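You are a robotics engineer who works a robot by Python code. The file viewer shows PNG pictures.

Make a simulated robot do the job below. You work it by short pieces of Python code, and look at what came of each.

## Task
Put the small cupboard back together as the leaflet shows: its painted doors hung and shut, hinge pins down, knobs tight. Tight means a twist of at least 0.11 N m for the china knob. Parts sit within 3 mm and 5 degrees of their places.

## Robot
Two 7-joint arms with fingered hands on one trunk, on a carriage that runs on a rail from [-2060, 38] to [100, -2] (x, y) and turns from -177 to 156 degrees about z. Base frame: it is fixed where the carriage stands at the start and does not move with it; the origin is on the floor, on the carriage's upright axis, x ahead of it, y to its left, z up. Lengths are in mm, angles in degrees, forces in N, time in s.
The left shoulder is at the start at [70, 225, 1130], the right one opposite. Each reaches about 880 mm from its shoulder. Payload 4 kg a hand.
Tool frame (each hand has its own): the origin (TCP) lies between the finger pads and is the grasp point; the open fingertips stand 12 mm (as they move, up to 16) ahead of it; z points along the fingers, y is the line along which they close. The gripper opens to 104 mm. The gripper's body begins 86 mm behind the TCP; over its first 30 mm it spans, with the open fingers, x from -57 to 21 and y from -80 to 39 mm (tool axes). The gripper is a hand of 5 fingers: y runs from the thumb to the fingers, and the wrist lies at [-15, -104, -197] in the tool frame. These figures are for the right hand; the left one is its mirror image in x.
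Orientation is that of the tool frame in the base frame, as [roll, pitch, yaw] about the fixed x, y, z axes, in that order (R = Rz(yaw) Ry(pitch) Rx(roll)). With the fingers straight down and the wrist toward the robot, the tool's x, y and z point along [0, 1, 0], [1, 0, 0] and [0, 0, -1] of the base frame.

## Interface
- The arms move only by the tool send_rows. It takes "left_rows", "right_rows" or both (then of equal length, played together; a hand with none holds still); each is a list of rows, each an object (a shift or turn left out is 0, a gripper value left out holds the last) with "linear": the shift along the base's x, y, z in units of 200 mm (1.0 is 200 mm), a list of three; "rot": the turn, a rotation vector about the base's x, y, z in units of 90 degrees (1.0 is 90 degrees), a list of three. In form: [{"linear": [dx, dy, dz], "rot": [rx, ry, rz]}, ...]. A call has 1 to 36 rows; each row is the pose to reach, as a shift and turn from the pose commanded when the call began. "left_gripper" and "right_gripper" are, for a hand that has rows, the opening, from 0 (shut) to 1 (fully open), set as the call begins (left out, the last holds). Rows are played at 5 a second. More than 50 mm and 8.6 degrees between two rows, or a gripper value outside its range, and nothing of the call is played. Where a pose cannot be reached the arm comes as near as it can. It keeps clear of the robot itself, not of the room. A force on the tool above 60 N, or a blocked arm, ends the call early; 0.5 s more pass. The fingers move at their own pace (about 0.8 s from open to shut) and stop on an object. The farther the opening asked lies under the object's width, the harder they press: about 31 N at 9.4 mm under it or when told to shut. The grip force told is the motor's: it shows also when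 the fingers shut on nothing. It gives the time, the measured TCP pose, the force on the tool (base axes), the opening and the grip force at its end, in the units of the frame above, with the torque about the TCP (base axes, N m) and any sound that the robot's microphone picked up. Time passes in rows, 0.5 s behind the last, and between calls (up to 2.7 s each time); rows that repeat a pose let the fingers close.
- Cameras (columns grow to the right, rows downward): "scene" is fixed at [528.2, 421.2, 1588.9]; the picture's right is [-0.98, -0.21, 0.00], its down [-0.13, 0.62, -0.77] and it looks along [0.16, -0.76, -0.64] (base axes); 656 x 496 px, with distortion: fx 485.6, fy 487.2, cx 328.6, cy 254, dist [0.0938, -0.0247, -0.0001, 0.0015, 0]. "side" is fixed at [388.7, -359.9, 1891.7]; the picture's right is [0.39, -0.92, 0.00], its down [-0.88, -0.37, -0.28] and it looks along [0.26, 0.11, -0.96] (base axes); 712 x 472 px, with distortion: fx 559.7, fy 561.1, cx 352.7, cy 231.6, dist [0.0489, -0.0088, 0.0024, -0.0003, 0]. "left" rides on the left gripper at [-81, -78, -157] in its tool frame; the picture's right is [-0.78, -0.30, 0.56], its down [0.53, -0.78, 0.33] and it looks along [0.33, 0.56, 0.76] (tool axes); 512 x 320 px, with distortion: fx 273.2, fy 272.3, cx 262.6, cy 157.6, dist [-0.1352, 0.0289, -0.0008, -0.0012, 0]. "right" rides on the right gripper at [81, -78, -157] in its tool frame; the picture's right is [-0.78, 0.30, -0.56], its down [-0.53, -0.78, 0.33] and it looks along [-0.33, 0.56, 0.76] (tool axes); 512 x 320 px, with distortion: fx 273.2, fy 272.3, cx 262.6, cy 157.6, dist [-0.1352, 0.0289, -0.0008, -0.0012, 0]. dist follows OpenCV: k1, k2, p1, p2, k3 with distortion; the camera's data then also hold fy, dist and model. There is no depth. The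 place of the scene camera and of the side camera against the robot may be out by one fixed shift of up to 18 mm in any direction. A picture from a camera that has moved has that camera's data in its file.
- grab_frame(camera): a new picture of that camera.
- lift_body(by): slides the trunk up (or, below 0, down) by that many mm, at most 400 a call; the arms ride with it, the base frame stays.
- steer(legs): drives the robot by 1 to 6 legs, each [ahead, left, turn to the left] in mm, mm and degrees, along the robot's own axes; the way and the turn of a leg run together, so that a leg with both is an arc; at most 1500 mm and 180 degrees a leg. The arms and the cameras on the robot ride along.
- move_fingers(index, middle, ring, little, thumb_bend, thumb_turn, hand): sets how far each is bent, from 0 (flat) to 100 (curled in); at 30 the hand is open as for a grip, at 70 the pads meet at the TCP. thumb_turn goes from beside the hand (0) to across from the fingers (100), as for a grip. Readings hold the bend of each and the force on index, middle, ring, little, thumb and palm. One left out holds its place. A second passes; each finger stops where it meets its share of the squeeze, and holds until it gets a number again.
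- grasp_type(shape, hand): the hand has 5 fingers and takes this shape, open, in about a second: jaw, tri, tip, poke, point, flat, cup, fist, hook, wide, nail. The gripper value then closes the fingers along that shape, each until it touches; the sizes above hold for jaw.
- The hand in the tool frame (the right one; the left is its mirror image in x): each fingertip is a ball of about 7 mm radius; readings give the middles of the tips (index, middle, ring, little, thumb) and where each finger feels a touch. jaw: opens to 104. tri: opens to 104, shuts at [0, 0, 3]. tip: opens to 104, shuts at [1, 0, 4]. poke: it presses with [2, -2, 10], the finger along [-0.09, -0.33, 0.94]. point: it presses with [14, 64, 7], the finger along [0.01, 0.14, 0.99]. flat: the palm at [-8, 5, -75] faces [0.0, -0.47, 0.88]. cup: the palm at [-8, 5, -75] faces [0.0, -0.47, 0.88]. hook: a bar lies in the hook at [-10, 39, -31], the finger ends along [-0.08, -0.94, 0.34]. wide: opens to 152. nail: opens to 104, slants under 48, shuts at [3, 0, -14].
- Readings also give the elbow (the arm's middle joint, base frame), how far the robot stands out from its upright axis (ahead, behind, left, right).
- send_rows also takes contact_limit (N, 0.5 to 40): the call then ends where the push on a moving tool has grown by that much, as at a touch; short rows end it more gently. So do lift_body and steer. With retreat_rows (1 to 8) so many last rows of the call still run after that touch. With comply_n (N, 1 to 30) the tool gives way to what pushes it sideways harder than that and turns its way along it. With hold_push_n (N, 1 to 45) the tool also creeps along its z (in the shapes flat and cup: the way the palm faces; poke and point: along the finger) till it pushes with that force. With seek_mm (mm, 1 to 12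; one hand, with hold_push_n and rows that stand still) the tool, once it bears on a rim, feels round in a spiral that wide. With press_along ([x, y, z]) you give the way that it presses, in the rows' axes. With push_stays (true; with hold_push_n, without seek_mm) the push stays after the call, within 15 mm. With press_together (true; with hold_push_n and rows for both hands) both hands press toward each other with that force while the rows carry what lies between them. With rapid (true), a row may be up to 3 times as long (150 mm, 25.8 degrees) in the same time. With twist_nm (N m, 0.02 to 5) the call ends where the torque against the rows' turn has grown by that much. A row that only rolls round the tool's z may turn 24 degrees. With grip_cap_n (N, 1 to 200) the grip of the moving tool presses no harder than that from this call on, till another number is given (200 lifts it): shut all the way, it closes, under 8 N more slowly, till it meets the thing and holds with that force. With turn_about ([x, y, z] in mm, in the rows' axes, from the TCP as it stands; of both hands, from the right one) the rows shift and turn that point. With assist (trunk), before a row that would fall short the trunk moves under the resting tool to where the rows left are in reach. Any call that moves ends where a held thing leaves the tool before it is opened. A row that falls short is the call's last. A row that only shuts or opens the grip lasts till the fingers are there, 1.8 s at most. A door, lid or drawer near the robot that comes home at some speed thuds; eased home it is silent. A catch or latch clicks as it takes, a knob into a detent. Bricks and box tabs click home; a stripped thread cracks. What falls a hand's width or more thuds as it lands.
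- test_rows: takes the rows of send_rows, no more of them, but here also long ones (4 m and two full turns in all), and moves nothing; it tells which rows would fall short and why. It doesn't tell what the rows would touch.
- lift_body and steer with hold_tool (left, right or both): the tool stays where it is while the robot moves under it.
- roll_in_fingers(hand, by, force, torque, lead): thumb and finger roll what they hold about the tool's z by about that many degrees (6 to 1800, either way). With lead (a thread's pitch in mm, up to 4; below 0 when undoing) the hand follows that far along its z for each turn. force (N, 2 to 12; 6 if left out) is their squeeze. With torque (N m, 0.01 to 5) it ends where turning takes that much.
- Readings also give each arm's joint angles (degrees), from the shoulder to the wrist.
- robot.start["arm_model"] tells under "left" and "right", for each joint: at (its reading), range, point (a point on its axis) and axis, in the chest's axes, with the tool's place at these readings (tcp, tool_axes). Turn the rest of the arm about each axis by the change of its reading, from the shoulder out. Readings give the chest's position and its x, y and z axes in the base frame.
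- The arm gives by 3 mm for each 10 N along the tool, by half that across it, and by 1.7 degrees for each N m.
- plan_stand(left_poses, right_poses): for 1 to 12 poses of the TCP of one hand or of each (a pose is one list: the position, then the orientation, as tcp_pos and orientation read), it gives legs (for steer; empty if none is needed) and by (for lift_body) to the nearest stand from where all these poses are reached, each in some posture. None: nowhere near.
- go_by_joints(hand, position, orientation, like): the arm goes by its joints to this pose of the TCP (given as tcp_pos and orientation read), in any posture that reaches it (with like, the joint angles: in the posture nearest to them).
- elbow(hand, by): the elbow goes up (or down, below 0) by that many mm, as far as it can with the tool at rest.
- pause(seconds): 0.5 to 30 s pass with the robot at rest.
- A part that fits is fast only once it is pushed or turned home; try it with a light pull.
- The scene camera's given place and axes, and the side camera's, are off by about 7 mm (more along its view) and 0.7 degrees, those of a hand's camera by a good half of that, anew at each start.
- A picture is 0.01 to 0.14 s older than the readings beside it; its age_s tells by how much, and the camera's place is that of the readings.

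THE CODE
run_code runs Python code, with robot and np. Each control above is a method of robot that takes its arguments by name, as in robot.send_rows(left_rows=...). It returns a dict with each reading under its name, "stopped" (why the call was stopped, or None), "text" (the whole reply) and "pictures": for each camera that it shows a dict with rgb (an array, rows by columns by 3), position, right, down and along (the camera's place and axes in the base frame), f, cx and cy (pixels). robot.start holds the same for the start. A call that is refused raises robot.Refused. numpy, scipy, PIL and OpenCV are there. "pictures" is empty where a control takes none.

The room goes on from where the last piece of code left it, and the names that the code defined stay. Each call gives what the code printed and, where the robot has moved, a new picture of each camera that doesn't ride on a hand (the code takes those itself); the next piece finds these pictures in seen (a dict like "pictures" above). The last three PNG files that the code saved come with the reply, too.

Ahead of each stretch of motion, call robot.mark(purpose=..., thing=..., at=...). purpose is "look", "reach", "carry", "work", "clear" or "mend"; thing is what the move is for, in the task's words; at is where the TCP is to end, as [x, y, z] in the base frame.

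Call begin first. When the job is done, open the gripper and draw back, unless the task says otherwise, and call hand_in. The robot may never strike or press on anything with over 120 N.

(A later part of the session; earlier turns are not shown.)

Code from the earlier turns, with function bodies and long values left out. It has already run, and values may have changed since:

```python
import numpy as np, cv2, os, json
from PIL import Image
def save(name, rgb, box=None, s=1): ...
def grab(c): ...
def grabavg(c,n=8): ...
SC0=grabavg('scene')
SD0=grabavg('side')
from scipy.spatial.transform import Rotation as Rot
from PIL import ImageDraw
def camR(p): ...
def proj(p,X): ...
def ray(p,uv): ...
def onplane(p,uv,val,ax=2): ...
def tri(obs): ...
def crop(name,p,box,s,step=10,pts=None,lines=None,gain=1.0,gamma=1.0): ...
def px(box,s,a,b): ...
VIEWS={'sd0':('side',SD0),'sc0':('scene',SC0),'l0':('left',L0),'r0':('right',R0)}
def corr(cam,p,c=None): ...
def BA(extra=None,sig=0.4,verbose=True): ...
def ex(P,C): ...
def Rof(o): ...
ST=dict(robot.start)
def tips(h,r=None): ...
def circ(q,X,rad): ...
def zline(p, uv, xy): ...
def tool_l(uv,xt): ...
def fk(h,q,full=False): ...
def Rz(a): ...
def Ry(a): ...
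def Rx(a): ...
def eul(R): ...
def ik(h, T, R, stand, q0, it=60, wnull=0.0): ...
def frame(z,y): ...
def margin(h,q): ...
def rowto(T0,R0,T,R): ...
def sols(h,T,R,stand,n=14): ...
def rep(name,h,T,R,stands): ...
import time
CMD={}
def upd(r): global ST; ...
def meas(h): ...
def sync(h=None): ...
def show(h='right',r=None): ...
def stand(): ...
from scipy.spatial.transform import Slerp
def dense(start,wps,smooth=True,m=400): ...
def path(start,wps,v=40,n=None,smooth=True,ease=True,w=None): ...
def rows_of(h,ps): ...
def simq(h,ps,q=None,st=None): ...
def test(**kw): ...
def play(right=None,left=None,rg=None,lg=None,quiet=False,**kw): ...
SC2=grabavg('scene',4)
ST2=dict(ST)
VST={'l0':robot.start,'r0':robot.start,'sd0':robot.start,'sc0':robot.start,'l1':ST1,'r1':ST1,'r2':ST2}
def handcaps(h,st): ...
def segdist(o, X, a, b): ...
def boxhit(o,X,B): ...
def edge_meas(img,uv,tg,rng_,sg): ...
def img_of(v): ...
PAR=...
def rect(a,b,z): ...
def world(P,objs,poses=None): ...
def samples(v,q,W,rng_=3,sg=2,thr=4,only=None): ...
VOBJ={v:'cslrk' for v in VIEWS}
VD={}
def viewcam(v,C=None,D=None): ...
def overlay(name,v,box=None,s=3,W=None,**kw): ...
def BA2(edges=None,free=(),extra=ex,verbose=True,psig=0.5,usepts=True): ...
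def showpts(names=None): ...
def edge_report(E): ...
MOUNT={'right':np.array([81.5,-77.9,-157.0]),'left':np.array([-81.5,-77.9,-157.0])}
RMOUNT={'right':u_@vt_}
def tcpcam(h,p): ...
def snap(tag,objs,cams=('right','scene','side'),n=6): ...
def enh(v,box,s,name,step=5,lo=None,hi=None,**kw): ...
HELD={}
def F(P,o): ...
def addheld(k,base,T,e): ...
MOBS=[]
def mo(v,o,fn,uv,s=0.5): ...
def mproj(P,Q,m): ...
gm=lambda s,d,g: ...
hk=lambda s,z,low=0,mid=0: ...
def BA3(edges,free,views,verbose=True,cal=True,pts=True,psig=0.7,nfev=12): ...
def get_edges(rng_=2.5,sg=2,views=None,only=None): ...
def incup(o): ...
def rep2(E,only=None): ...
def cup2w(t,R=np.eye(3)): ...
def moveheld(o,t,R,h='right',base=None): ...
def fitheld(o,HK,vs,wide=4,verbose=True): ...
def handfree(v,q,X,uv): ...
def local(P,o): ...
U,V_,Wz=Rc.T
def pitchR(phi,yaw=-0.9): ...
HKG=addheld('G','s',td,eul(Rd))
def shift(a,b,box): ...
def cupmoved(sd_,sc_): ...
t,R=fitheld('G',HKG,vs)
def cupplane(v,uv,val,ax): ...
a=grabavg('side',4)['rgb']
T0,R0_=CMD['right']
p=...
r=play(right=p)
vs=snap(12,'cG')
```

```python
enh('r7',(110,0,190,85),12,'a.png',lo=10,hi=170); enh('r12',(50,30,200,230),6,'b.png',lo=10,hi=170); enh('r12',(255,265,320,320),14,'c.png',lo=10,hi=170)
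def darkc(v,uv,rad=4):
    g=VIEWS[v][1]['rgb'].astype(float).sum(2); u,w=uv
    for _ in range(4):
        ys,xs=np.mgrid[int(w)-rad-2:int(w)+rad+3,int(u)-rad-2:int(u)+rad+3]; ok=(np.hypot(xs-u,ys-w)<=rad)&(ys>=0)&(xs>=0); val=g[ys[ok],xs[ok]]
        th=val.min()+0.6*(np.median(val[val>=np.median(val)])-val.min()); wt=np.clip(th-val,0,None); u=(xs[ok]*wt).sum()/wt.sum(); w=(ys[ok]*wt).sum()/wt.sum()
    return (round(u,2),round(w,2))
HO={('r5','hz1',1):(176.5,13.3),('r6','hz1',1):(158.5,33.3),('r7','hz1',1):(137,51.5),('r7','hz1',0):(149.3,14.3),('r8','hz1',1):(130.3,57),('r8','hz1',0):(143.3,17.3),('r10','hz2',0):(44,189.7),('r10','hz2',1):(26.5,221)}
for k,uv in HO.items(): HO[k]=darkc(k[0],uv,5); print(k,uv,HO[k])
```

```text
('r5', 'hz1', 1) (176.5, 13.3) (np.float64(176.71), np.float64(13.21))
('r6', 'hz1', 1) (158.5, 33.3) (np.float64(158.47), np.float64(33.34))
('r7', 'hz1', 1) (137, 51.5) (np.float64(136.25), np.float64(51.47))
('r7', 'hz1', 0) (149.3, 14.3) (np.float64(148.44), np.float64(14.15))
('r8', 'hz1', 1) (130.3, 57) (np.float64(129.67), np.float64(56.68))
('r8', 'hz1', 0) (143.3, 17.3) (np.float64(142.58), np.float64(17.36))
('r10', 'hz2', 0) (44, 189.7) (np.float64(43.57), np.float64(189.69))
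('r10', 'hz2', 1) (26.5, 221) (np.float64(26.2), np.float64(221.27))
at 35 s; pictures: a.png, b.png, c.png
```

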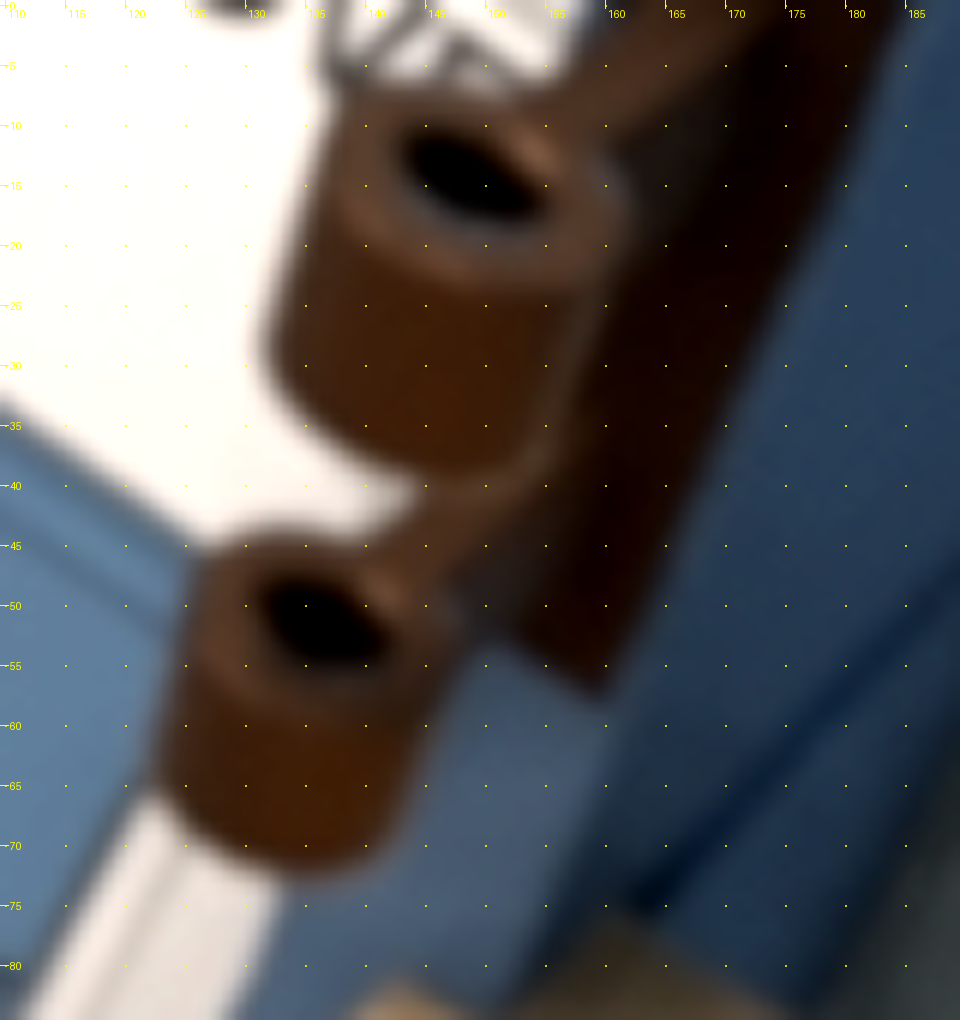

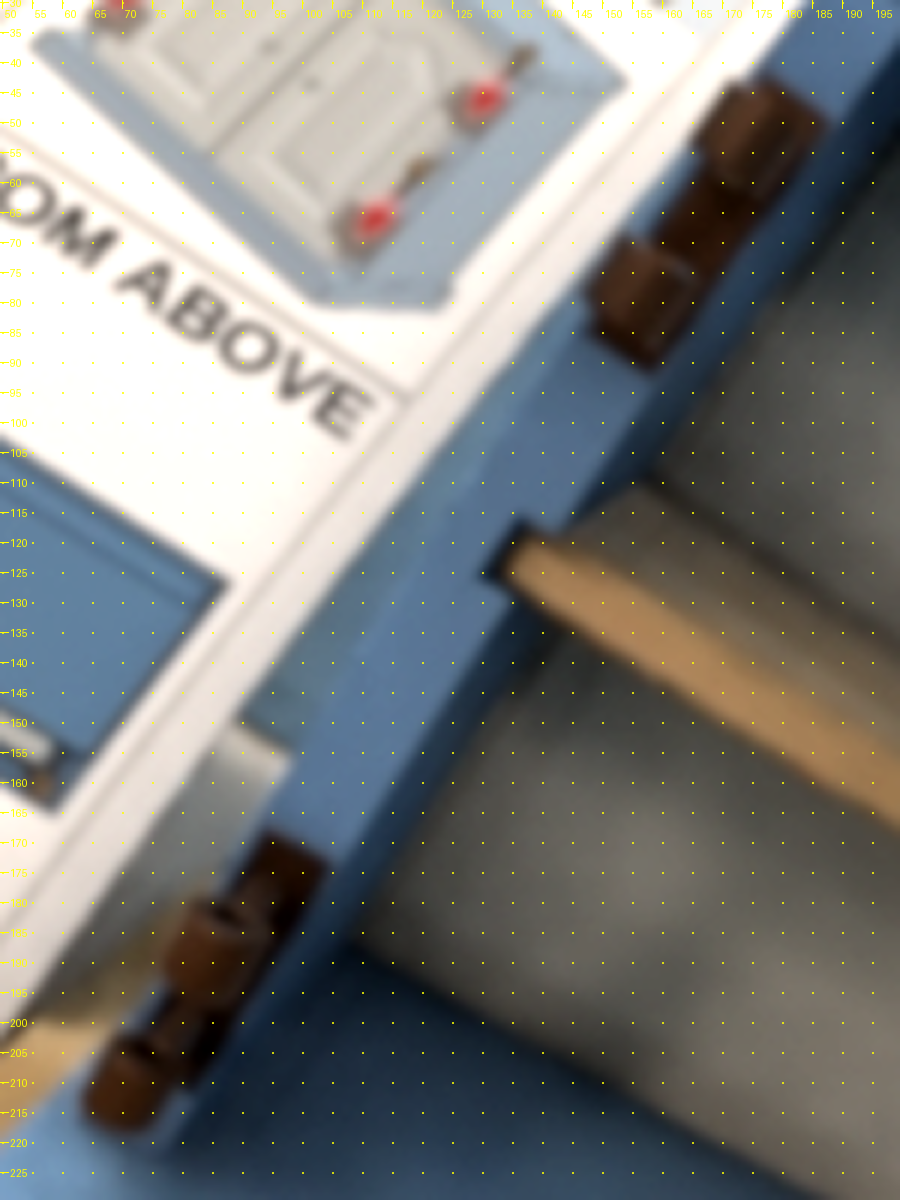

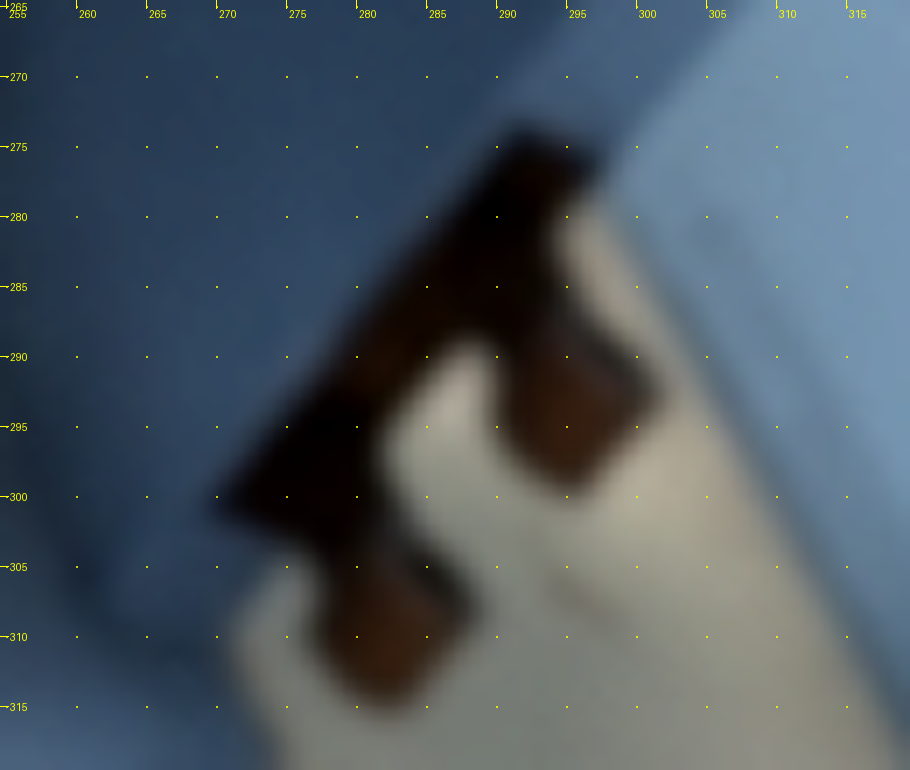

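```python
def blend(v):
    cam,p=VIEWS[v]
    if cam not in('left','right') or p.get('blended'): return
    T1,R1=tcpcam(cam,p); T2=np.array(VST[v][cam+'_tcp_pos']); R2=Rof(VST[v][cam+'_orientation'])
    T=(T1+T2)/2; R=Rot.from_matrix([R1,R2]).mean().as_matrix(); q=dict(p); q['position']=T+R@MOUNT[cam]; M=RMOUNT[cam]@R.T; q['right'],q['down'],q['along']=M; q['blended']=True
    VIEWS[v]=(cam,q)
for v in list(VIEWS): blend(v)
_snap0=snap
def snap(tag,objs,cams=('right','scene','side'),n=6):
    vs=_snap0(tag,objs,cams,n)
    for v in vs: blend(v)
    return vs
_F1=F
PAR.update(Y_dx=-0.6,Y_dy=0.,Y_dw=0.); PAR['cx']+=0.6
def F(P,o):
    if o=='Y': return Rz(P['cyaw']+P['Y_dw']),np.array([P['cx']+P['Y_dx'],P['cy']+P['Y_dy'],P['cz']])
    return _F1(P,o)
HELD['Y']='c'
_local3=local
def local(P,o): return _local3(P,'c' if o=='Y' else o)
OLD=[v for v in VIEWS if not v.endswith('12')]
for v in OLD: VOBJ[v]=VOBJ[v].replace('c','Y')
MOBS[:]=[(m[0],'Y',*m[2:]) for m in MOBS if not(m[0]=='r5' and abs(m[3][0]-176.5)<.01)]
for (v,z,low),uv in HO.items(): mo(v,'Y',hk(1,z,low),uv,0.4)
mo('r10','Y',gm(1,'gd','g1'),(113.8,95.2)); mo('r10','Y',gm(1,'gd','g0'),(104.2,109.8)); mo('r10','Y',gm(1,'si','g1'),(122,100.8)); mo('r10','Y',gm(1,'si','g0'),(113,115.3))
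mo('r10','Y',lambda P:(0,P['si'],0),(37,243.3),1.0); mo('r12','c',lambda P:(0,-P['so'],0),(271,311.5),1.0)
mo('r12','c',hk(1,'hz2',0),(87,182.5),0.6); mo('r12','c',hk(1,'hz2',1),(73,204.7),0.6)
mo('r12','c',hk(1,'hz1',0,.5),(174.5,52.3),0.7); mo('r12','c',hk(1,'hz1',1,.5),(155.7,78.3),0.7)
mo('r12','c',hk(-1,'hz2',0,.5),(295.3,293.3),0.7); mo('r12','c',hk(-1,'hz2',1,.5),(282.6,309.3),0.7)
for v,v0 in(('sd12','sd0'),('sc12','sc0')):
    for m in list(MOBS):
        if m[0]==v0 and v0=='sd0':
            uv=m[3]; d=shift(VIEWS[v0][1]['rgb'],VIEWS[v][1]['rgb'],(int(uv[0])-5,int(uv[1])-5,int(uv[0])+6,int(uv[1])+6)); print(v,uv,d)
            if d[1]>0.9: mo(v,'c',m[2],uv+d[0],m[4])
# door knuckles
PAR.update(du1=63.5,du2=-63.5,dkv=58.,dkz=10.)
dk=lambda s,u:(lambda P:(P[u],s*P['dkv'],P['dkz']))
for o,s,u,ob in(('l',1,'du1',dict(sd0=(214.5,148.3),l0=(303.7,199.8),l1=(392,202.6),sc0=(260,461.5),r1=(22,34))),('l',1,'du2',dict(sd0=(183,203.3),l0=(326.5,254.2),l1=(409.8,272.4),sc0=(341.8,481.3))),
  ('r',-1,'du1',dict(sd0=(334,199.2),l0=(412.5,135),sc0=(307.3,331.2),r1=(131.5,151))),('r',-1,'du2',dict(sd0=(306,257),l0=(452.5,188.8),sc0=(371.8,342.7),r0=(63.5,82.5)))):
    for v,uv in ob.items(): mo(v,o,dk(s,u),uv,0.5)
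VALL=['sd0','sc0','l0','r0','l1','r1','r2','r3','r5','r6','r7','r8','r10','r12','sd12','sc12']
for v in('r5','r6','r7','r8','r10'): VOBJ[v]='Y'+VOBJ[v][1]
def get_edges_static(views,r=2,sg=1.5): return get_edges(r,sg,views,only='Ycslrk')
FREE=[k for k in PAR if not(k[1:2]=='_' and k[0] in 'ABCDEG') and k not in('back','st')]
for v in VALL:
    if VIEWS[v][0]=='right' and v not in('r0','r1','r2','r3'): VD[v]=np.zeros(6); BA3(get_edges(4,3,[v],only='Yc'),[],[v],cal=False,pts=False,verbose=False)
t0=time.time()
for it in range(2):
    E=get_edges_static(VALL); BA3(E,FREE,VALL,verbose=it==1,nfev=6)
print(time.time()-t0); edge_report(E)
```

```text
sd12 [430. 157.] (array([ 0.1 , -0.27], dtype=float32), 0.915)
sd12 [420.8 184.8] (array([ 0.07, -0.24], dtype=float32), 0.965)
sd12 [562.  210.8] (array([ 0.03, -0.37], dtype=float32), 0.951)
sd12 [536.8 232.3] (array([-0.06, -0.54], dtype=float32), 0.905)
sd12 [482.6  95.5] (array([ 0.11, -0.3 ], dtype=float32), 0.922)
sd12 [570.6 128.9] (array([ 0.12, -0.27], dtype=float32), 0.933)
side [ 7.99  1.51 -9.76  0.19 -0.14  0.08] +- [1.52 1.65 1.33 0.09 0.08 0.08]
scene [ 1.25 -8.47  2.47  0.34  0.82  0.12] +- [1.08 0.88 1.48 0.05 0.07 0.07]
left [-0.45 -2.74 -0.5  -0.49 -0.55 -0.46] +- [1.06 1.13 1.2  0.15 0.16 0.12]
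right [ 0.12 -1.44  3.14  0.44 -0.3   0.02] +- [0.47 0.52 0.74 0.07 0.06 0.06]
l0 [-0.07 -0.32  0.01 -0.05 -0.05 -0.04]
r0 [-0.12  1.12 -0.63 -0.02  0.02  0.02]
l1 [ 0.08  0.32 -0.28 -0.01 -0.01 -0.07]
r1 [-0.31  1.    0.69 -0.13  0.01 -0.03]
r2 [-0.24  1.97 -1.16 -0.32 -0.02 -0.1 ]
r3 [ 0.77 -1.41  0.33  0.09 -0.07 -0.02]
r5 [0.67 0.07 0.49 0.16 0.14 0.04]
r6 [-0.28  0.04  0.21  0.04 -0.09 -0.01]
r7 [-0.75 -0.43  0.41  0.09 -0.03  0.  ]
r8 [-0.5  -0.94  0.37  0.04  0.02  0.04]
r10 [ 0.28  0.1  -0.45 -0.11  0.05  0.06]
r12 [ 0.28 -0.32  0.19 -0.03 -0.04 -0.03]
cx=811.00(0.74) cy=-456.67(0.57) cz=855.46(0.73) cyaw=-1.03(0.10) tw=125.36(0.24) tf=0.41(0.27) tb=108.65(0.33) th=222.30(0.43) tt=15.89(0.07) so=121.42(0.22) si=107.67(0.19) bf=-30.17(0.32) bw=128.10(0.24) g0=106.25(0.32) g1=116.87(0.32) gd=113.54(0.26) hu=-21.14(0.28) hv=114.64(0.22) hz1=181.77(0.43) hz2=53.85(0.36) du=96.47(0.37) dv=74.87(0.26) sx=584.80(0.63) sy=-460.11(0.55) sz=860.84(0.73) syaw=-1.11(0.10) sw=112.91(0.22) sd=48.78(0.11) lx=653.76(0.65) ly=9.72(0.70) lyaw=-1.07(0.12) rx=651.12(0.59) ry=-134.16(0.57) ryaw=-1.03(0.12) dz=860.44(0.73) dh=100.02(0.18) dw=54.05(0.11) dt=11.85(0.32) kx=633.06(0.57) ky=-291.31(0.50) kz=870.43(0.70) kyaw=-0.98(0.12) kl=75.69(0.16) kw=13.95(0.06) kp=23.03(0.18) kl_=10.78(0.76) Y_dx=-0.73(0.15) Y_dy=-0.14(0.14) Y_dw=0.12(0.08) du1=64.19(0.40) du2=-63.62(0.38) dkv=60.03(0.29) dkz=8.17(0.65)
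pts>0.8px [(7, 'r3', (0.8, 0.9)), (8, 'r2', (0.3, -1.0)), (25, 'r2', (0.3, 1.1)), (26, 'r2', (0.4, 1.1)), (45, 'r10', (-2.2, 3.2)), (46, 'r12', (-2.4, 1.3)), (47, 'r12', (1.1, 0.3)), (48, 'r12', (1.7, 0.5)), (49, 'r12', (-1.3, 0.2)), (75, 'r0', (0.9, 0.2))]
56.44327092170715
sd0 432 med 0.12 [('Y3', 28, -1.0), ('Y11', 1, 0.4), ('Y15', 1, 0.8), ('Y20', 1, -1.6)]
sc0 442 med 0.13 [('Y4', 13, 0.4), ('Y6', 12, -0.6), ('Y9', 1, -0.4), ('Y15', 1, -0.4)]
l0 216 med 0.08 [('Y5', 3, 1.2)]
r0 333 med 0.19 [('Y7', 4, -0.4), ('Y13', 1, -1.0), ('Y14', 13, 0.4), ('Y20', 1, 0.5), ('s24', 26, -0.4), ('s30', 31, -0.4)]
l1 120 med 0.08 []
r1 266 med 0.18 [('Y4', 3, 0.7), ('Y5', 3, 1.1), ('Y9', 11, -0.6), ('s31', 16, -0.4), ('k50', 5, 0.4), ('k51', 25, 0.4)]
r2 334 med 0.17 [('Y14', 13, 1.0), ('Y18', 3, 0.5), ('Y23', 15, -0.4), ('s24', 39, -0.5), ('k48', 2, 0.4)]
r3 257 med 0.17 [('s24', 35, 0.5), ('s26', 17, 0.6)]
r5 135 med 0.2 []
r6 128 med 0.12 [('Y8', 2, -0.4)]
r7 108 med 0.13 [('Y9', 6, 0.5)]
r8 116 med 0.14 [('Y9', 7, 0.6)]
r10 167 med 0.17 [('Y9', 34, -0.5)]
r12 155 med 0.17 [('c5', 9, -0.4), ('c7', 11, 0.4), ('c11', 4, -0.4)]
sd12 186 med 0.11 [('c13', 1, 1.7), ('c23', 3, -0.7)]
sc12 146 med 0.14 [('c4', 13, 0.5), ('c6', 12, -0.5), ('c9', 1, -0.5), ('c23', 3, 0.6)]
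at 35 s; pictures: none, as the robot has not moved
```

```python
VIEWS['sc2']=('scene',SC2); VST['sc2']=ST2; VOBJ['sc2']='Y'
def tipsheet(name,items,w=26,s=12):
    ims=[]
    for v,h,i in items:
        q=viewcam(v); X=tips(h,VST[v]); c=proj(q,X[i])[0].round().astype(int); box=(c[0]-w//2,c[1]-w//2,c[0]+w//2,c[1]+w//2)
        crop('t.png',q,box,s,step=5,lines=[circ(q,X[i],7)],gamma=0.8); I=Image.open('t.png'); ImageDraw.Draw(I).text((40,40),f'{v} {i}',fill=(255,0,0)); ims.append(np.array(I))
    while len(ims)%4: ims.append(ims[0]*0)
    Image.fromarray(np.vstack([np.hstack(ims[k:k+4]) for k in range(0,len(ims),4)])).save(name); os.remove('t.png')
tipsheet('a.png',[('sc0','left',4),('sc0','left',2),('sc2','right',4),('sc2','right',0),('sc5','right',4),('sc6','right',4),('sc7','right',4),('sc8','right',4),('sc5','right',0),('sc12','right',4),('sc12','right',0),('sc10','right',4)])
tipsheet('b.png',[('r2','right',0),('r2','right',1),('r2','right',2),('r0','right',4),('r5','right',4),('r12','right',0),('r12','right',4),('r10','right',0)],w=40,s=8)
```

```text
at 35 s; pictures: a.png, b.png
```

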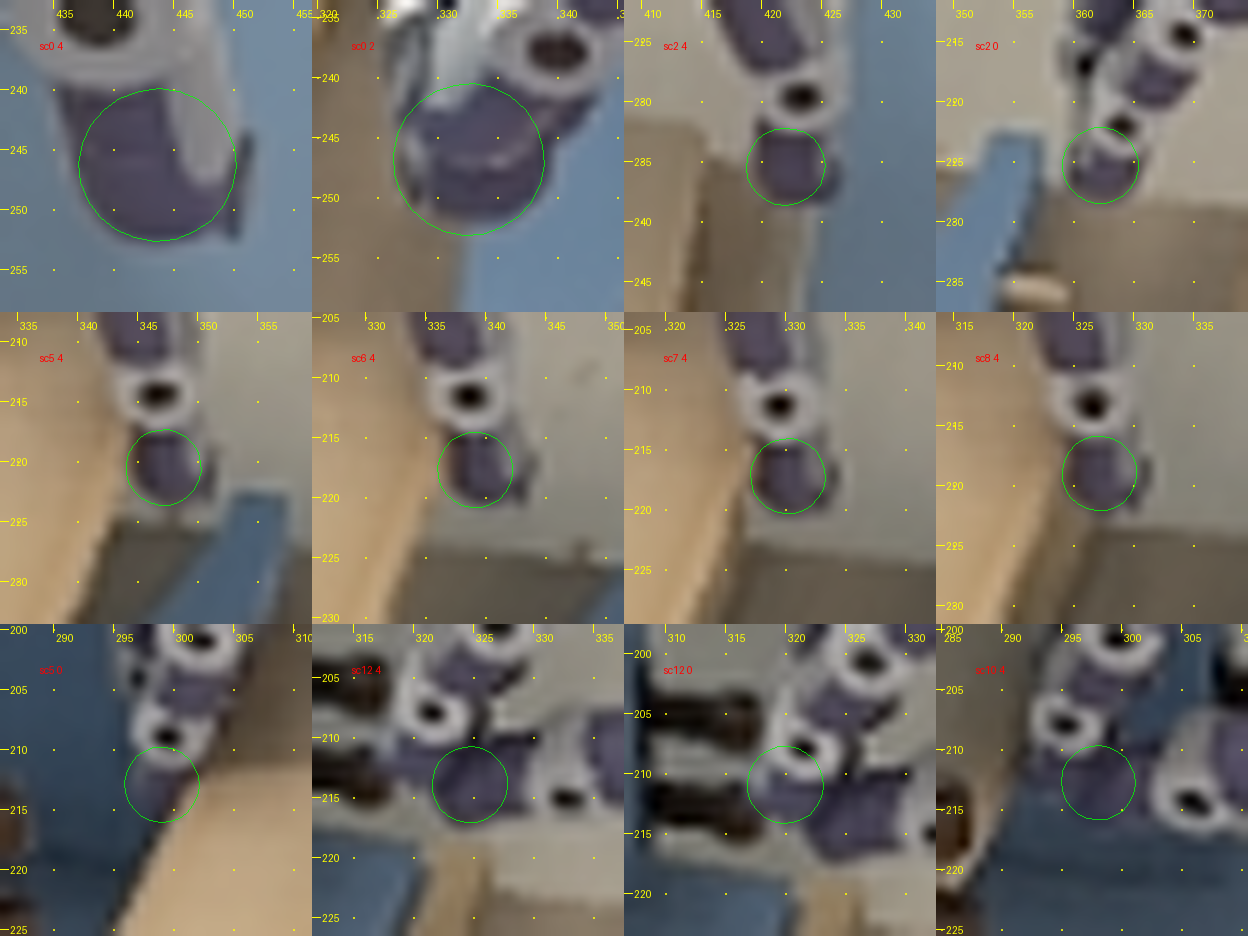

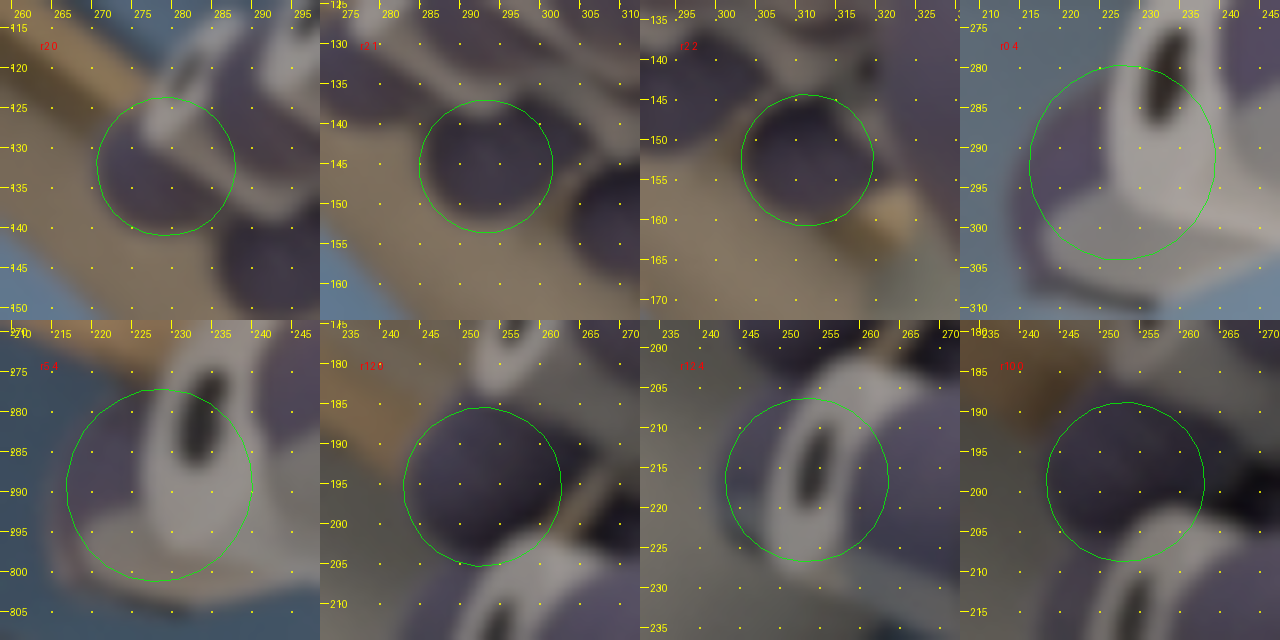

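```python
RDP=Rz(-1.05)@frame([0,0,-1],[0,-1,0]); RDU=Rz(-1.03)@frame([1,0,0],[0,-1,0])
def simrep(h,ps,q=None,st=None,every=3):
    o=simq(h,ps,q,st)
    for i,(qq,e,P) in enumerate(o):
        if i%every==0 or i==len(o)-1 or e>2: print(i,ps[i][0].round(),qq.round().astype(int),'err',round(e,1),'elb',P[3].round().astype(int),'wr',P[5].round().astype(int))
    return o[-1][0]
p1=path(CMD['right'],[([690,-330,1000],Slerp([0,1],Rot.from_matrix([CMD['right'][1],RDP]))(0.3).as_matrix()),([664,-60,975],RDP),([663.8,9.5,920],RDP)],v=45)
print(len(p1)); q=simrep('right',p1); test(right=p1)
p2=path(p1[-1],[([663.8,9.5,858],RDP)]); q=simrep('right',p2,q)
p3=path(p2[-1],[([664,5,930],RDP),([680,-200,1010],Ry(-50)@RDP),([740,-400,970],RDU),([800,-402,967],RDU)]); q=simrep('right',p3,q)
```

```text
18
0 [ 730. -436.  982.] [ -5  30  44 116  41 -44  -5] err 0.0 elb [ 259 -385  844] wr [ 512 -438 1033]
3 [ 696. -354.  999.] [ 10  17  30 134   1 -75  17] err 0.0 elb [ 317 -292  816] wr [ 495 -303 1083]
6 [ 681. -273.  999.] [ 24   5   8 134 -36 -98  27] err 0.0 elb [ 381 -197  830] wr [ 517 -180 1120]
9 [ 671. -194.  994.] [  35  -10    0  121  -66 -110   34] err 0.0 elb [407 -92 868] wr [ 560  -78 1150]
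12 [ 665. -113.  984.] [  42  -22    4  104  -80 -114   49] err 50.6 elb [407 -25 908] wr [ 616  -13 1150]
13 [664. -85. 980.] [  43  -22    6   99  -78 -114   56] err 100.6 elb [411 -25 912] wr [ 638   -6 1137]
14 [664. -55. 974.] [  44  -22    8   92  -75 -114   64] err 146.0 elb [417 -24 918] wr [ 662    4 1123]
15 [664. -21. 949.] [  41  -22    3   89  -69 -114   73] err 157.4 elb [404 -26 906] wr [ 659   36 1091]
16 [664.   0. 929.] [  39  -22    0   86  -66 -114   78] err 158.2 elb [397 -27 899] wr [ 656   56 1069]
17 [664.  10. 920.] [  39  -22   -1   84  -64 -114   81] err 158.2 elb [394 -27 897] wr [ 654   67 1059]
right hand would fall short: row 14, 15, 16, 17, 18 (row 14: joint 1, 2, 6 at its end (1 is at the shoulder); short by 28.0 mm and 7.0 degrees; another posture of the arm reaches the last pose; with assist the robot looks for a place from which the rows are in reach)
right fingertips at the last pose, as now bent (base frame): [[670.0, 2.0, 915.0], [653.0, 7.0, 915.0], [636.0, 9.0, 919.0], [621.0, 6.0, 931.0], [664.0, 16.0, 915.0]]
0 [664.  10. 889.] [  37  -22   -1   82  -62 -114   86] err 137.6 elb [387 -29 890] wr [ 655   73 1034]
1 [664.  10. 858.] [  35  -22   -2   80  -60 -114   89] err 116.1 elb [380 -30 884] wr [ 653   79 1011]
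0 [664.   9. 877.] [  36  -22   -2   82  -63 -114   86] err 129.9 elb [383 -30 887] wr [ 653   74 1025]
1 [664.   7. 912.] [  38  -22   -1   84  -64 -114   82] err 151.8 elb [393 -27 895] wr [ 656   66 1053]
2 [664.   1. 941.] [  38  -22   -2   90  -66 -114   79] err 152.0 elb [391 -27 894] wr [ 638   58 1080]
3 [665. -16. 959.] [  36  -22   -5   97  -69 -114   79] err 124.8 elb [382 -29 887] wr [ 610   50 1098]
4 [667. -43. 975.] [  35  -22   -6  104  -71 -114   78] err 88.1 elb [380 -29 885] wr [ 589   35 1119]
5 [669. -77. 989.] [  35  -22   -6  110  -73 -114   77] err 44.2 elb [380 -29 886] wr [ 571   15 1140]
6 [ 672. -114.  999.] [  36  -22   -5  116  -74 -114   75] err 0.0 elb [384 -31 886] wr [ 553   -9 1157]
9 [ 683. -224. 1009.] [ 24 -10   4 132 -57 -96  83] err 0.0 elb [ 356 -107  833] wr [ 515 -119 1111]
12 [ 704. -337.  988.] [  9   1  21 132 -35 -70  99] err 0.0 elb [ 297 -198  799] wr [ 512 -230 1033]
15 [ 761. -401.  968.] [ 10   2  31 113 -38 -38 119] err 0.0 elb [ 298 -208  799] wr [ 566 -293  953]
17 [ 800. -402.  967.] [ 16   3  31 105 -41 -35 119] err 0.0 elb [ 333 -202  809] wr [ 605 -294  952]
at 35 s; pictures: scene, side
```

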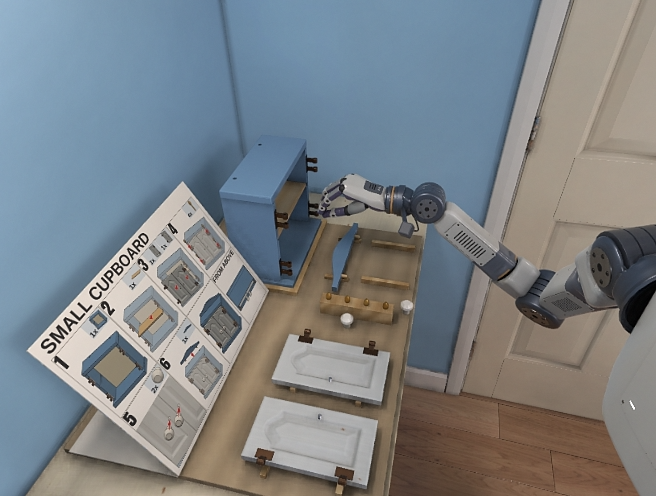

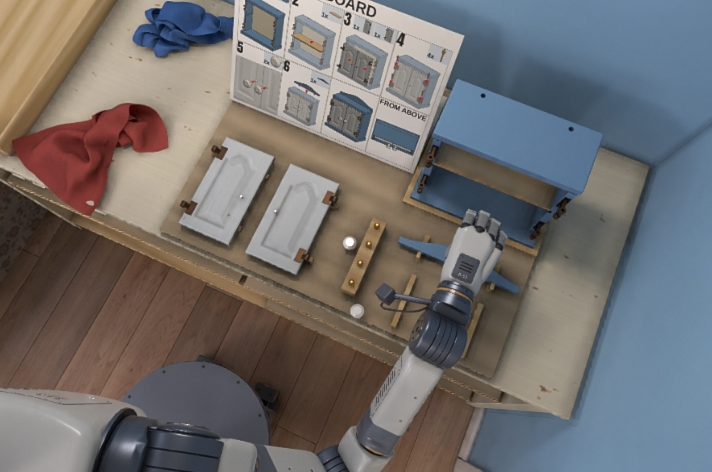

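```python
RPP=Rz(-1.05)@frame([0,0,-1],[0,1,0]); RPU=Rz(-1.03)@frame([1,0,0],[0,1,0])
print('PRONATED')
p1=path(CMD['right'],[([690,-330,1000],Slerp([0,1],Rot.from_matrix([CMD['right'][1],RPP]))(0.3).as_matrix()),([664,-60,975],RPP),([663.8,9.5,920],RPP),([663.8,9.5,858],RPP)],v=45)
q=simrep('right',p1,every=6); test(right=p1)
p3=path(p1[-1],[([664,5,930],RPP),([680,-200,1010],Ry(-50)@RPP),([740,-400,970],RPU),([800,-402,967],RPU)]); q=simrep('right',p3,q,every=4)
p4=path(p3[-1],[([720,-400,980],RPU),([680,-250,1010],Ry(-50)@RPP),([661,-134,930],RPP),([661,-134,858],RPP)]); q=simrep('right',p4,q,every=6)
p5=path(p4[-1],[([661,-138,930],RPP),([680,-300,1010],Ry(-50)@RPP),([730,-520,970],Rz(11)@RPU),([790,-511,967],Rz(11)@RPU)]); q=simrep('right',p5,q,every=4)
print('CUP high elbow')
for q0 in([93,18,-119,84,-88,99,-6],[93,18,-119,84,92,-99,170]):
    q,e,P=ik('right',[663.8,9.5,858],RDP,stand(),q0,wnull=0.05); print(q.round(),e)
    p3=path(([663.8,9.5,858],RDP),[([664,5,930],RDP),([680,-200,1010],Ry(-50)@RDP),([740,-400,970],RDU),([800,-402,967],RDU)]); q=simrep('right',p3,q,every=4)
```

```text
PRONATED
0 [ 730. -435.  982.] [ -9  36  44 113  53 -40 -12] err 0.0 elb [ 246 -414  863] wr [ 513 -457 1034]
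6 [ 680. -267.  999.] [-10  59  33 121  78 -58 -19] err 0.0 elb [ 286 -493  962] wr [ 536 -380 1127]
12 [ 665. -102.  982.] [ 51  55 -31 106  91 -82 -27] err 0.0 elb [ 455 -425 1017] wr [ 647 -220 1172]
18 [664.  10. 858.] [ 53  39 -49  95  82 -75 -32] err 0.0 elb [ 491 -344  975] wr [ 677  -95 1055]
every row is in reach
right fingertips at the last pose, as now bent (base frame): [[658.0, 20.0, 853.0], [675.0, 15.0, 853.0], [692.0, 14.0, 857.0], [707.0, 16.0, 869.0], [664.0, 6.0, 853.0]]
0 [664.   9. 877.] [ 55  39 -49  96  83 -76 -31] err 0.0 elb [ 495 -344  984] wr [ 677  -96 1075]
4 [667. -43. 975.] [ 60  52 -45 112  80 -74 -30] err 0.0 elb [ 479 -404 1032] wr [ 617 -148 1166]
8 [ 679. -189. 1010.] [ 39  91 -34 126  84 -35 -51] err 0.0 elb [ 325 -529 1135] wr [ 542 -293 1153]
12 [ 704. -337.  988.] [ 106  110 -114  116  142  -17 -143] err 0.0 elb [ 217 -543 1096] wr [ 518 -440 1061]
16 [ 788. -402.  967.] [ 169  133 -146   93  119  -44 -155] err 23.5 elb [ 262 -460  910] wr [ 569 -506  988]
17 [ 800. -402.  967.] [ 169  132 -146   93  119  -44 -155] err 35.7 elb [ 263 -462  912] wr [ 570 -507  990]
0 [ 781. -402.  970.] [ 169  133 -146   94  119  -44 -155] err 15.1 elb [ 262 -460  909] wr [ 569 -505  988]
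6 [ 685. -284. 1007.] [ 120  106 -116  123  100  -32  -86] err 0.0 elb [ 244 -541 1084] wr [ 523 -388 1121]
12 [ 663. -151.  969.] [ 105   75 -102  111  110  -54  -48] err 0.0 elb [ 405 -490 1155] wr [ 623 -256 1162]
17 [ 661. -134.  858.] [ 86  66 -98  99 116 -53 -54] err 0.0 elb [ 449 -458 1117] wr [ 674 -239 1055]
0 [ 661. -134.  877.] [ 87  67 -96  99 116 -56 -52] err 0.0 elb [ 446 -460 1120] wr [ 674 -239 1074]
4 [ 664. -171.  973.] [ 93  78 -87 112 107 -57 -50] err 0.0 elb [ 390 -500 1136] wr [ 617 -276 1165]
8 [ 678. -283. 1009.] [ 91 101 -86 118 110 -40 -81] err 0.0 elb [ 265 -542 1132] wr [ 545 -388 1156]
12 [ 695. -424.  993.] [ 116  113 -115   99  146  -44 -147] err 0.0 elb [ 205 -539 1072] wr [ 525 -544 1075]
16 [ 753. -519.  968.] [ 169  118 -146   65  142  -70 -171] err 27.1 elb [ 287 -502  979] wr [ 573 -645  998]
17 [ 779. -514.  967.] [ 169  119 -146   67  141  -66 -171] err 43.3 elb [ 285 -500  974] wr [ 576 -634  998]
18 [ 790. -511.  967.] [ 169  120 -146   68  140  -65 -171] err 52.8 elb [ 285 -499  972] wr [ 577 -629  998]
CUP high elbow
[ 100.   11. -119.   78.  -82.  102.  -13.] 1.5502099403046662e-08
0 [664.   9. 877.] [ 102   11 -119   78  -80  103  -13] err 0.0 elb [ 555 -169 1192] wr [ 651  114 1075]
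4 [667. -43. 975.] [ 119   20 -122  100  -85  102    1] err 0.0 elb [ 528 -229 1277] wr [ 592   62 1158]
8 [ 679. -189. 1010.] [ 129   43 -135  128 -116  103   19] err 0.0 elb [ 481 -364 1283] wr [ 524  -84 1133]
12 [ 704. -337.  988.] [ 123   70 -146  131 -163  103   21] err 27.2 elb [ 413 -481 1186] wr [ 522 -214 1045]
13 [ 716. -373.  979.] [ 121   68 -146  125 -163  102   26] err 74.0 elb [ 423 -473 1187] wr [ 547 -221 1032]
14 [ 732. -396.  972.] [ 116   63 -146  118 -163  103   36] err 107.3 elb [ 448 -452 1188] wr [ 575 -220 1007]
15 [ 761. -401.  968.] [ 112   58 -146  110 -163  100   41] err 108.6 elb [ 467 -433 1187] wr [ 606 -223  989]
16 [ 788. -402.  967.] [ 112   57 -146  105 -163   95   40] err 98.9 elb [ 474 -426 1187] wr [ 631 -232  986]
17 [ 800. -402.  967.] [ 111   56 -146  102 -163   93   40] err 94.5 elb [ 477 -422 1187] wr [ 642 -235  985]
[ 100.   11. -119.   78.   98. -102.  167.] 2.0696067158736254e-08
0 [664.   9. 877.] [ 102   11 -119   78  100 -104  167] err 0.0 elb [ 555 -169 1191] wr [ 651  114 1075]
4 [667. -43. 975.] [ 135    5 -146   98  115  -80  171] err 16.8 elb [ 471 -158 1358] wr [ 601   62 1165]
5 [669. -77. 989.] [ 138   11 -146  102  109  -81  171] err 54.1 elb [ 465 -196 1369] wr [ 600   28 1185]
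6 [ 672. -114.  999.] [ 141   19 -146  106  101  -83  171] err 88.4 elb [ 458 -246 1372] wr [ 599  -14 1201]
7 [ 675. -152. 1006.] [ 143   29 -146  112   90  -85  171] err 117.1 elb [ 449 -307 1363] wr [ 593  -65 1210]
8 [ 679. -189. 1010.] [  95   61  -93  127   43 -114  171] err 65.8 elb [ 469 -438 1146] wr [ 541 -125 1143]
9 [ 683. -224. 1009.] [  81   68  -83  132   28 -114  171] err 48.9 elb [ 441 -464 1110] wr [ 522 -154 1116]
10 [ 688. -263. 1003.] [  63   71  -69  134   15 -114  171] err 21.4 elb [ 416 -479 1078] wr [ 512 -173 1087]
12 [ 704. -337.  988.] [  13   72  -26  132   -7 -101  170] err 0.0 elb [ 345 -504 1026] wr [ 512 -230 1033]
16 [ 788. -402.  967.] [  2  42   2 108 -39 -65 162] err 0.0 elb [ 306 -416  877] wr [ 593 -294  952]
17 [ 800. -402.  967.] [  4  38   3 105 -40 -62 159] err 0.0 elb [ 314 -397  865] wr [ 605 -294  952]
at 35 s; pictures: scene, side
```

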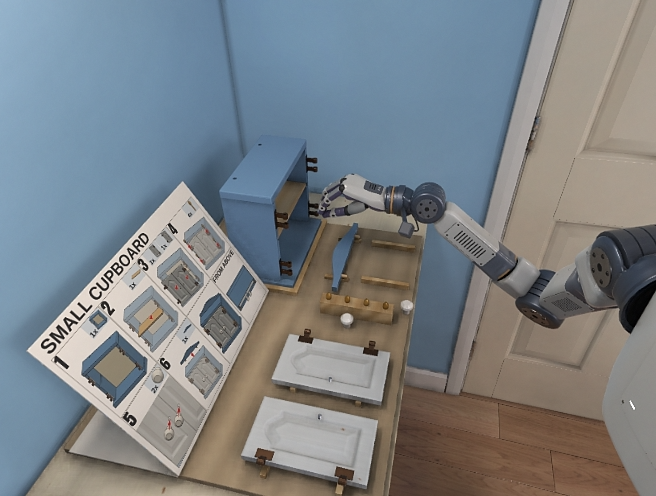

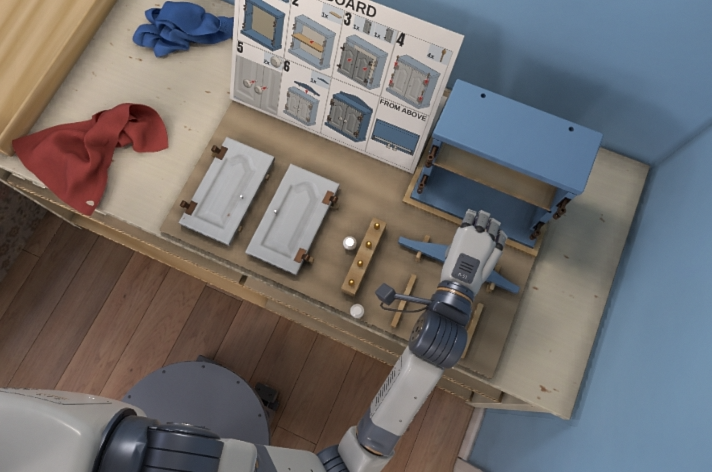

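```python
def seqdoors(RP,RU,start):
    p1=path(start,[([690,-330,1000],Slerp([0,1],Rot.from_matrix([start[1],RP]))(0.3).as_matrix()),([664,-60,960],RP),([663.8,9.5,920],RP),([663.8,9.5,858],RP)],v=45)
    p3=path(p1[-1],[([664,5,920],RP),([690,-200,990],Ry(-50)@RP),([740,-400,970],RU),([800,-402,967],RU)])
    p4=path(p3[-1],[([740,-400,975],RU),([690,-250,990],Ry(-50)@RP),([661,-134,920],RP),([661,-134,858],RP)])
    p5=path(p4[-1],[([661,-138,920],RP),([690,-300,990],Ry(-50)@RP),([730,-520,970],Rz(11)@RU),([790,-511,967],Rz(11)@RU)])
    return [p1,p3,p4,p5]
def trial(RP,RU,st,verbose=False):
    q,e,P=ik('right',*CMD['right'],st,ST['right_joint angles'],wnull=0.05); out=[]
    for ps in seqdoors(RP,RU,CMD['right']):
        o=simq('right',ps,q,st); q=o[-1][0]; out.append((round(max(a[1] for a in o)),round(min(margin('right',a[0]) for a in o))))
        if verbose: print('   ',q.round().astype(int),o[-1][2][3].round(),out[-1])
    return out
t0=time.time()
for nm,RP,RU in(('cup',RDP,RDU),('pron',RPP,RPU)):
    for hd in((15,30,45) if nm=='cup' else (0,15)):
        for z in(1130,1230,1330,1420):
            print(nm,hd,z,trial(RP,RU,(98,-3,hd,z)))
print(time.time()-t0)
```

```text
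cup 15 1130 [(160, 1), (150, 1), (56, 1), (52, 1)]
cup 15 1230 [(94, 1), (80, 1), (0, 1), (0, 1)]
cup 15 1330 [(17, 1), (0, 1), (0, 6), (0, 5)]
cup 15 1420 [(0, 1), (0, 1), (0, 9), (0, 7)]
cup 30 1130 [(96, 1), (95, 1), (0, 1), (0, 1)]
cup 30 1230 [(52, 1), (43, 1), (0, 2), (0, 4)]
cup 30 1330 [(0, 1), (155, 1), (133, 1), (0, 8)]
cup 30 1420 [(0, 1), (436, 1), (437, 1), (0, 13)]
cup 45 1130 [(32, 1), (32, 1), (25, 1), (11, 1)]
cup 45 1230 [(1, 1), (0, 1), (0, 3), (0, 4)]
cup 45 1330 [(0, 1), (0, 2), (0, 5), (0, 10)]
cup 45 1420 [(0, 1), (0, 1), (0, 1), (0, 1)]
pron 0 1130 [(0, 26), (0, 14), (0, 17), (14, 1)]
pron 0 1230 [(0, 32), (0, 1), (0, 3), (222, 1)]
pron 0 1330 [(0, 35), (245, 1), (185, 1), (338, 1)]
pron 0 1420 [(0, 2), (198, 1), (123, 1), (125, 1)]
pron 15 1130 [(0, 22), (32, 1), (11, 1), (49, 1)]
pron 15 1230 [(0, 26), (0, 3), (1, 1), (0, 2)]
pron 15 1330 [(0, 3), (0, 1), (0, 4), (52, 24)]
pron 15 1420 [(0, 2), (0, 8), (92, 1), (130, 1)]
23.799312353134155
at 35 s; pictures: none, as the robot has not moved
```

```python
def flip(q):
    q=np.array(q,float); q[4]+=180 if q[4]<0 else -180; q[5]*=-1; q[6]+=180 if q[6]<0 else -180; return q
def trial2(RP,RU,st,q0,verbose=True,h='right',seq=None):
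    seq=seq or seqdoors(RP,RU,CMD['right'])[1:]
    q,e,P=ik(h,[663.8,9.5,858],RP,st,q0,wnull=0.08); out=[]
    if verbose: print(st,'start',q.round().astype(int),round(e),P[3].round())
    for ps in seq:
        o=simq(h,ps,q,st); q=o[-1][0]; k=int(np.argmin([margin(h,a[0]) for a in o]))
        if verbose: print('   end',q.round().astype(int),o[-1][2][3].round(),'err',round(max(a[1] for a in o)),'worst',o[k][0].round().astype(int),'min|j6|',round(min(abs(a[0][5]) for a in o)),'maxj2',round(max(a[0][1] for a in o)))
for st in((98,-3,15,1130),(98,-3,15,1220),(98,-3,0,1170)):
    trial2(RPP,RPU,st,flip([53,39,-49,95,82,-75,-32]))
print('cup flipped high trunk')
for st in((98,-3,15,1330),(98,-3,25,1330)):
    trial2(RDP,RDU,st,[70,10,-107,71,-116,99,-24])
print('left pron')
seq=seqdoors(RDP,RDU,CMD['right'])[1:2]
for st in((98,-3,-30,1130),(98,-3,-40,1130),(98,-3,-40,1220)):
    trial2(RDP,RDU,st,[62,67,-81,106,90,-42,-36],h='left',seq=seq)
```

```text
(98, -3, 15, 1130) start [ 56  42 -54  96 -95  71 148] 0 [ 496. -352.  991.]
   end [ 117   94 -141   88   38   35  -45] [ 309. -532. 1111.] err 0 worst [ 135  109 -145   95    5   29  -23] min|j6| 10 maxj2 116
   end [-50 137  14  99  -1  33  82] [ 482. -369. 1276.] err 0 worst [-38 140   8 103   2  37  83] min|j6| 8 maxj2 140
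   end [  77   86 -109   52   29   72  -27] [ 352. -517. 1113.] err 0 worst [-42 137  12 101  -4  38  88] min|j6| 19 maxj2 137
(98, -3, 15, 1220) start [  47   39  -54   90 -100   65  141] 0 [ 476. -345. 1041.]
   end [  67   84 -109   78 -122  -49  119] [ 359. -514. 1192.] err 0 worst [  26   88  -42  123 -114   20  134] min|j6| 2 maxj2 100
   end [-61 146   5 110 -93 -17 171] [ 521. -318. 1339.] err 111 worst [ -38  146   -9  117 -101  -23  171] min|j6| 4 maxj2 146
   end [  31   73  -60   37 -160  -77  152] [ 373. -494. 1127.] err 117 worst [-58 146   4 112 -92 -17 171] min|j6| 16 maxj2 146
(98, -3, 0, 1170) start [ 61  20 -64  78 -96  70 138] 0 [ 458. -326. 1020.]
   end [ 26  51 -19  76 -40  36   4] [ 281. -488.  981.] err 0 worst [ 67  29 -63  94 -99  69 144] min|j6| 16 maxj2 75
   end [ 69  41 -77  84 -76  63 125] [ 422. -435. 1077.] err 0 worst [ 65  71 -68 112 -90  32 108] min|j6| 16 maxj2 77
   end [ 52  55 -49  36 -16  73 -12] [ 340. -498. 1053.] err 0 worst [ 52  55 -49  36 -16  73 -12] min|j6| 28 maxj2 82
cup flipped high trunk
(98, -3, 15, 1330) start [  71    7 -111   57 -105   96  -16] 0 [ 538. -140. 1214.]
   end [  74   38 -146   70 -163   89   66] [ 527. -328. 1238.] err 89 worst [  88   48 -146  110 -163   99   49] min|j6| 89 maxj2 48
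   end [  76   28 -118   79 -108   90  -14] [ 548. -267. 1246.] err 89 worst [  75   39 -146   74 -163   93   67] min|j6| 90 maxj2 51
   end [  66   40 -146   51 -163   73   69] [ 508. -342. 1206.] err 208 worst [  92   61 -140  117 -163   91   29] min|j6| 73 maxj2 61
(98, -3, 25, 1330) start [  72   22 -111   71 -104   95   -9] 0 [ 579. -148. 1225.]
   end [  70   49 -146   73 -163   92   72] [ 555. -313. 1236.] err 96 worst [  89   61 -146  119 -163  102   46] min|j6| 92 maxj2 61
   end [  74   43 -117   89 -110   89   -9] [ 574. -272. 1251.] err 99 worst [  71   50 -146   77 -163   96   73] min|j6| 89 maxj2 66
   end [  52   46 -146   42 -163   75   82] [ 521. -314. 1164.] err 206 worst [  96   74 -146  121 -163   93   30] min|j6| 75 maxj2 77
left pron
(98, -3, -30, 1130) start [ 63  75 -72 108 102 -53 -36] 0 [ 518.  388. 1087.]
   end [ 72   8 -87  64 -22 -49   9] [ 566.   21. 1027.] err 0 worst [ 77  58 -70 122  58 -64  -6] min|j6| 49 maxj2 75
(98, -3, -40, 1130) start [ 60  92 -74 114 109 -45 -40] 0 [ 521.  381. 1132.]
   end [ 68  24 -82  77 -23 -55   6] [ 601.   25. 1015.] err 0 worst [ 70  74 -62 129  58 -64  -3] min|j6| 48 maxj2 94
(98, -3, -40, 1220) start [ 48  87 -76 109 107 -34 -47] 0 [ 538.  363. 1198.]
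   end [ 59  20 -79  67 -37 -50  15] [ 573.   17. 1054.] err 0 worst [ 57  73 -67 128  42 -54   2] min|j6| 36 maxj2 92
at 35 s; pictures: none, as the robot has not moved
```

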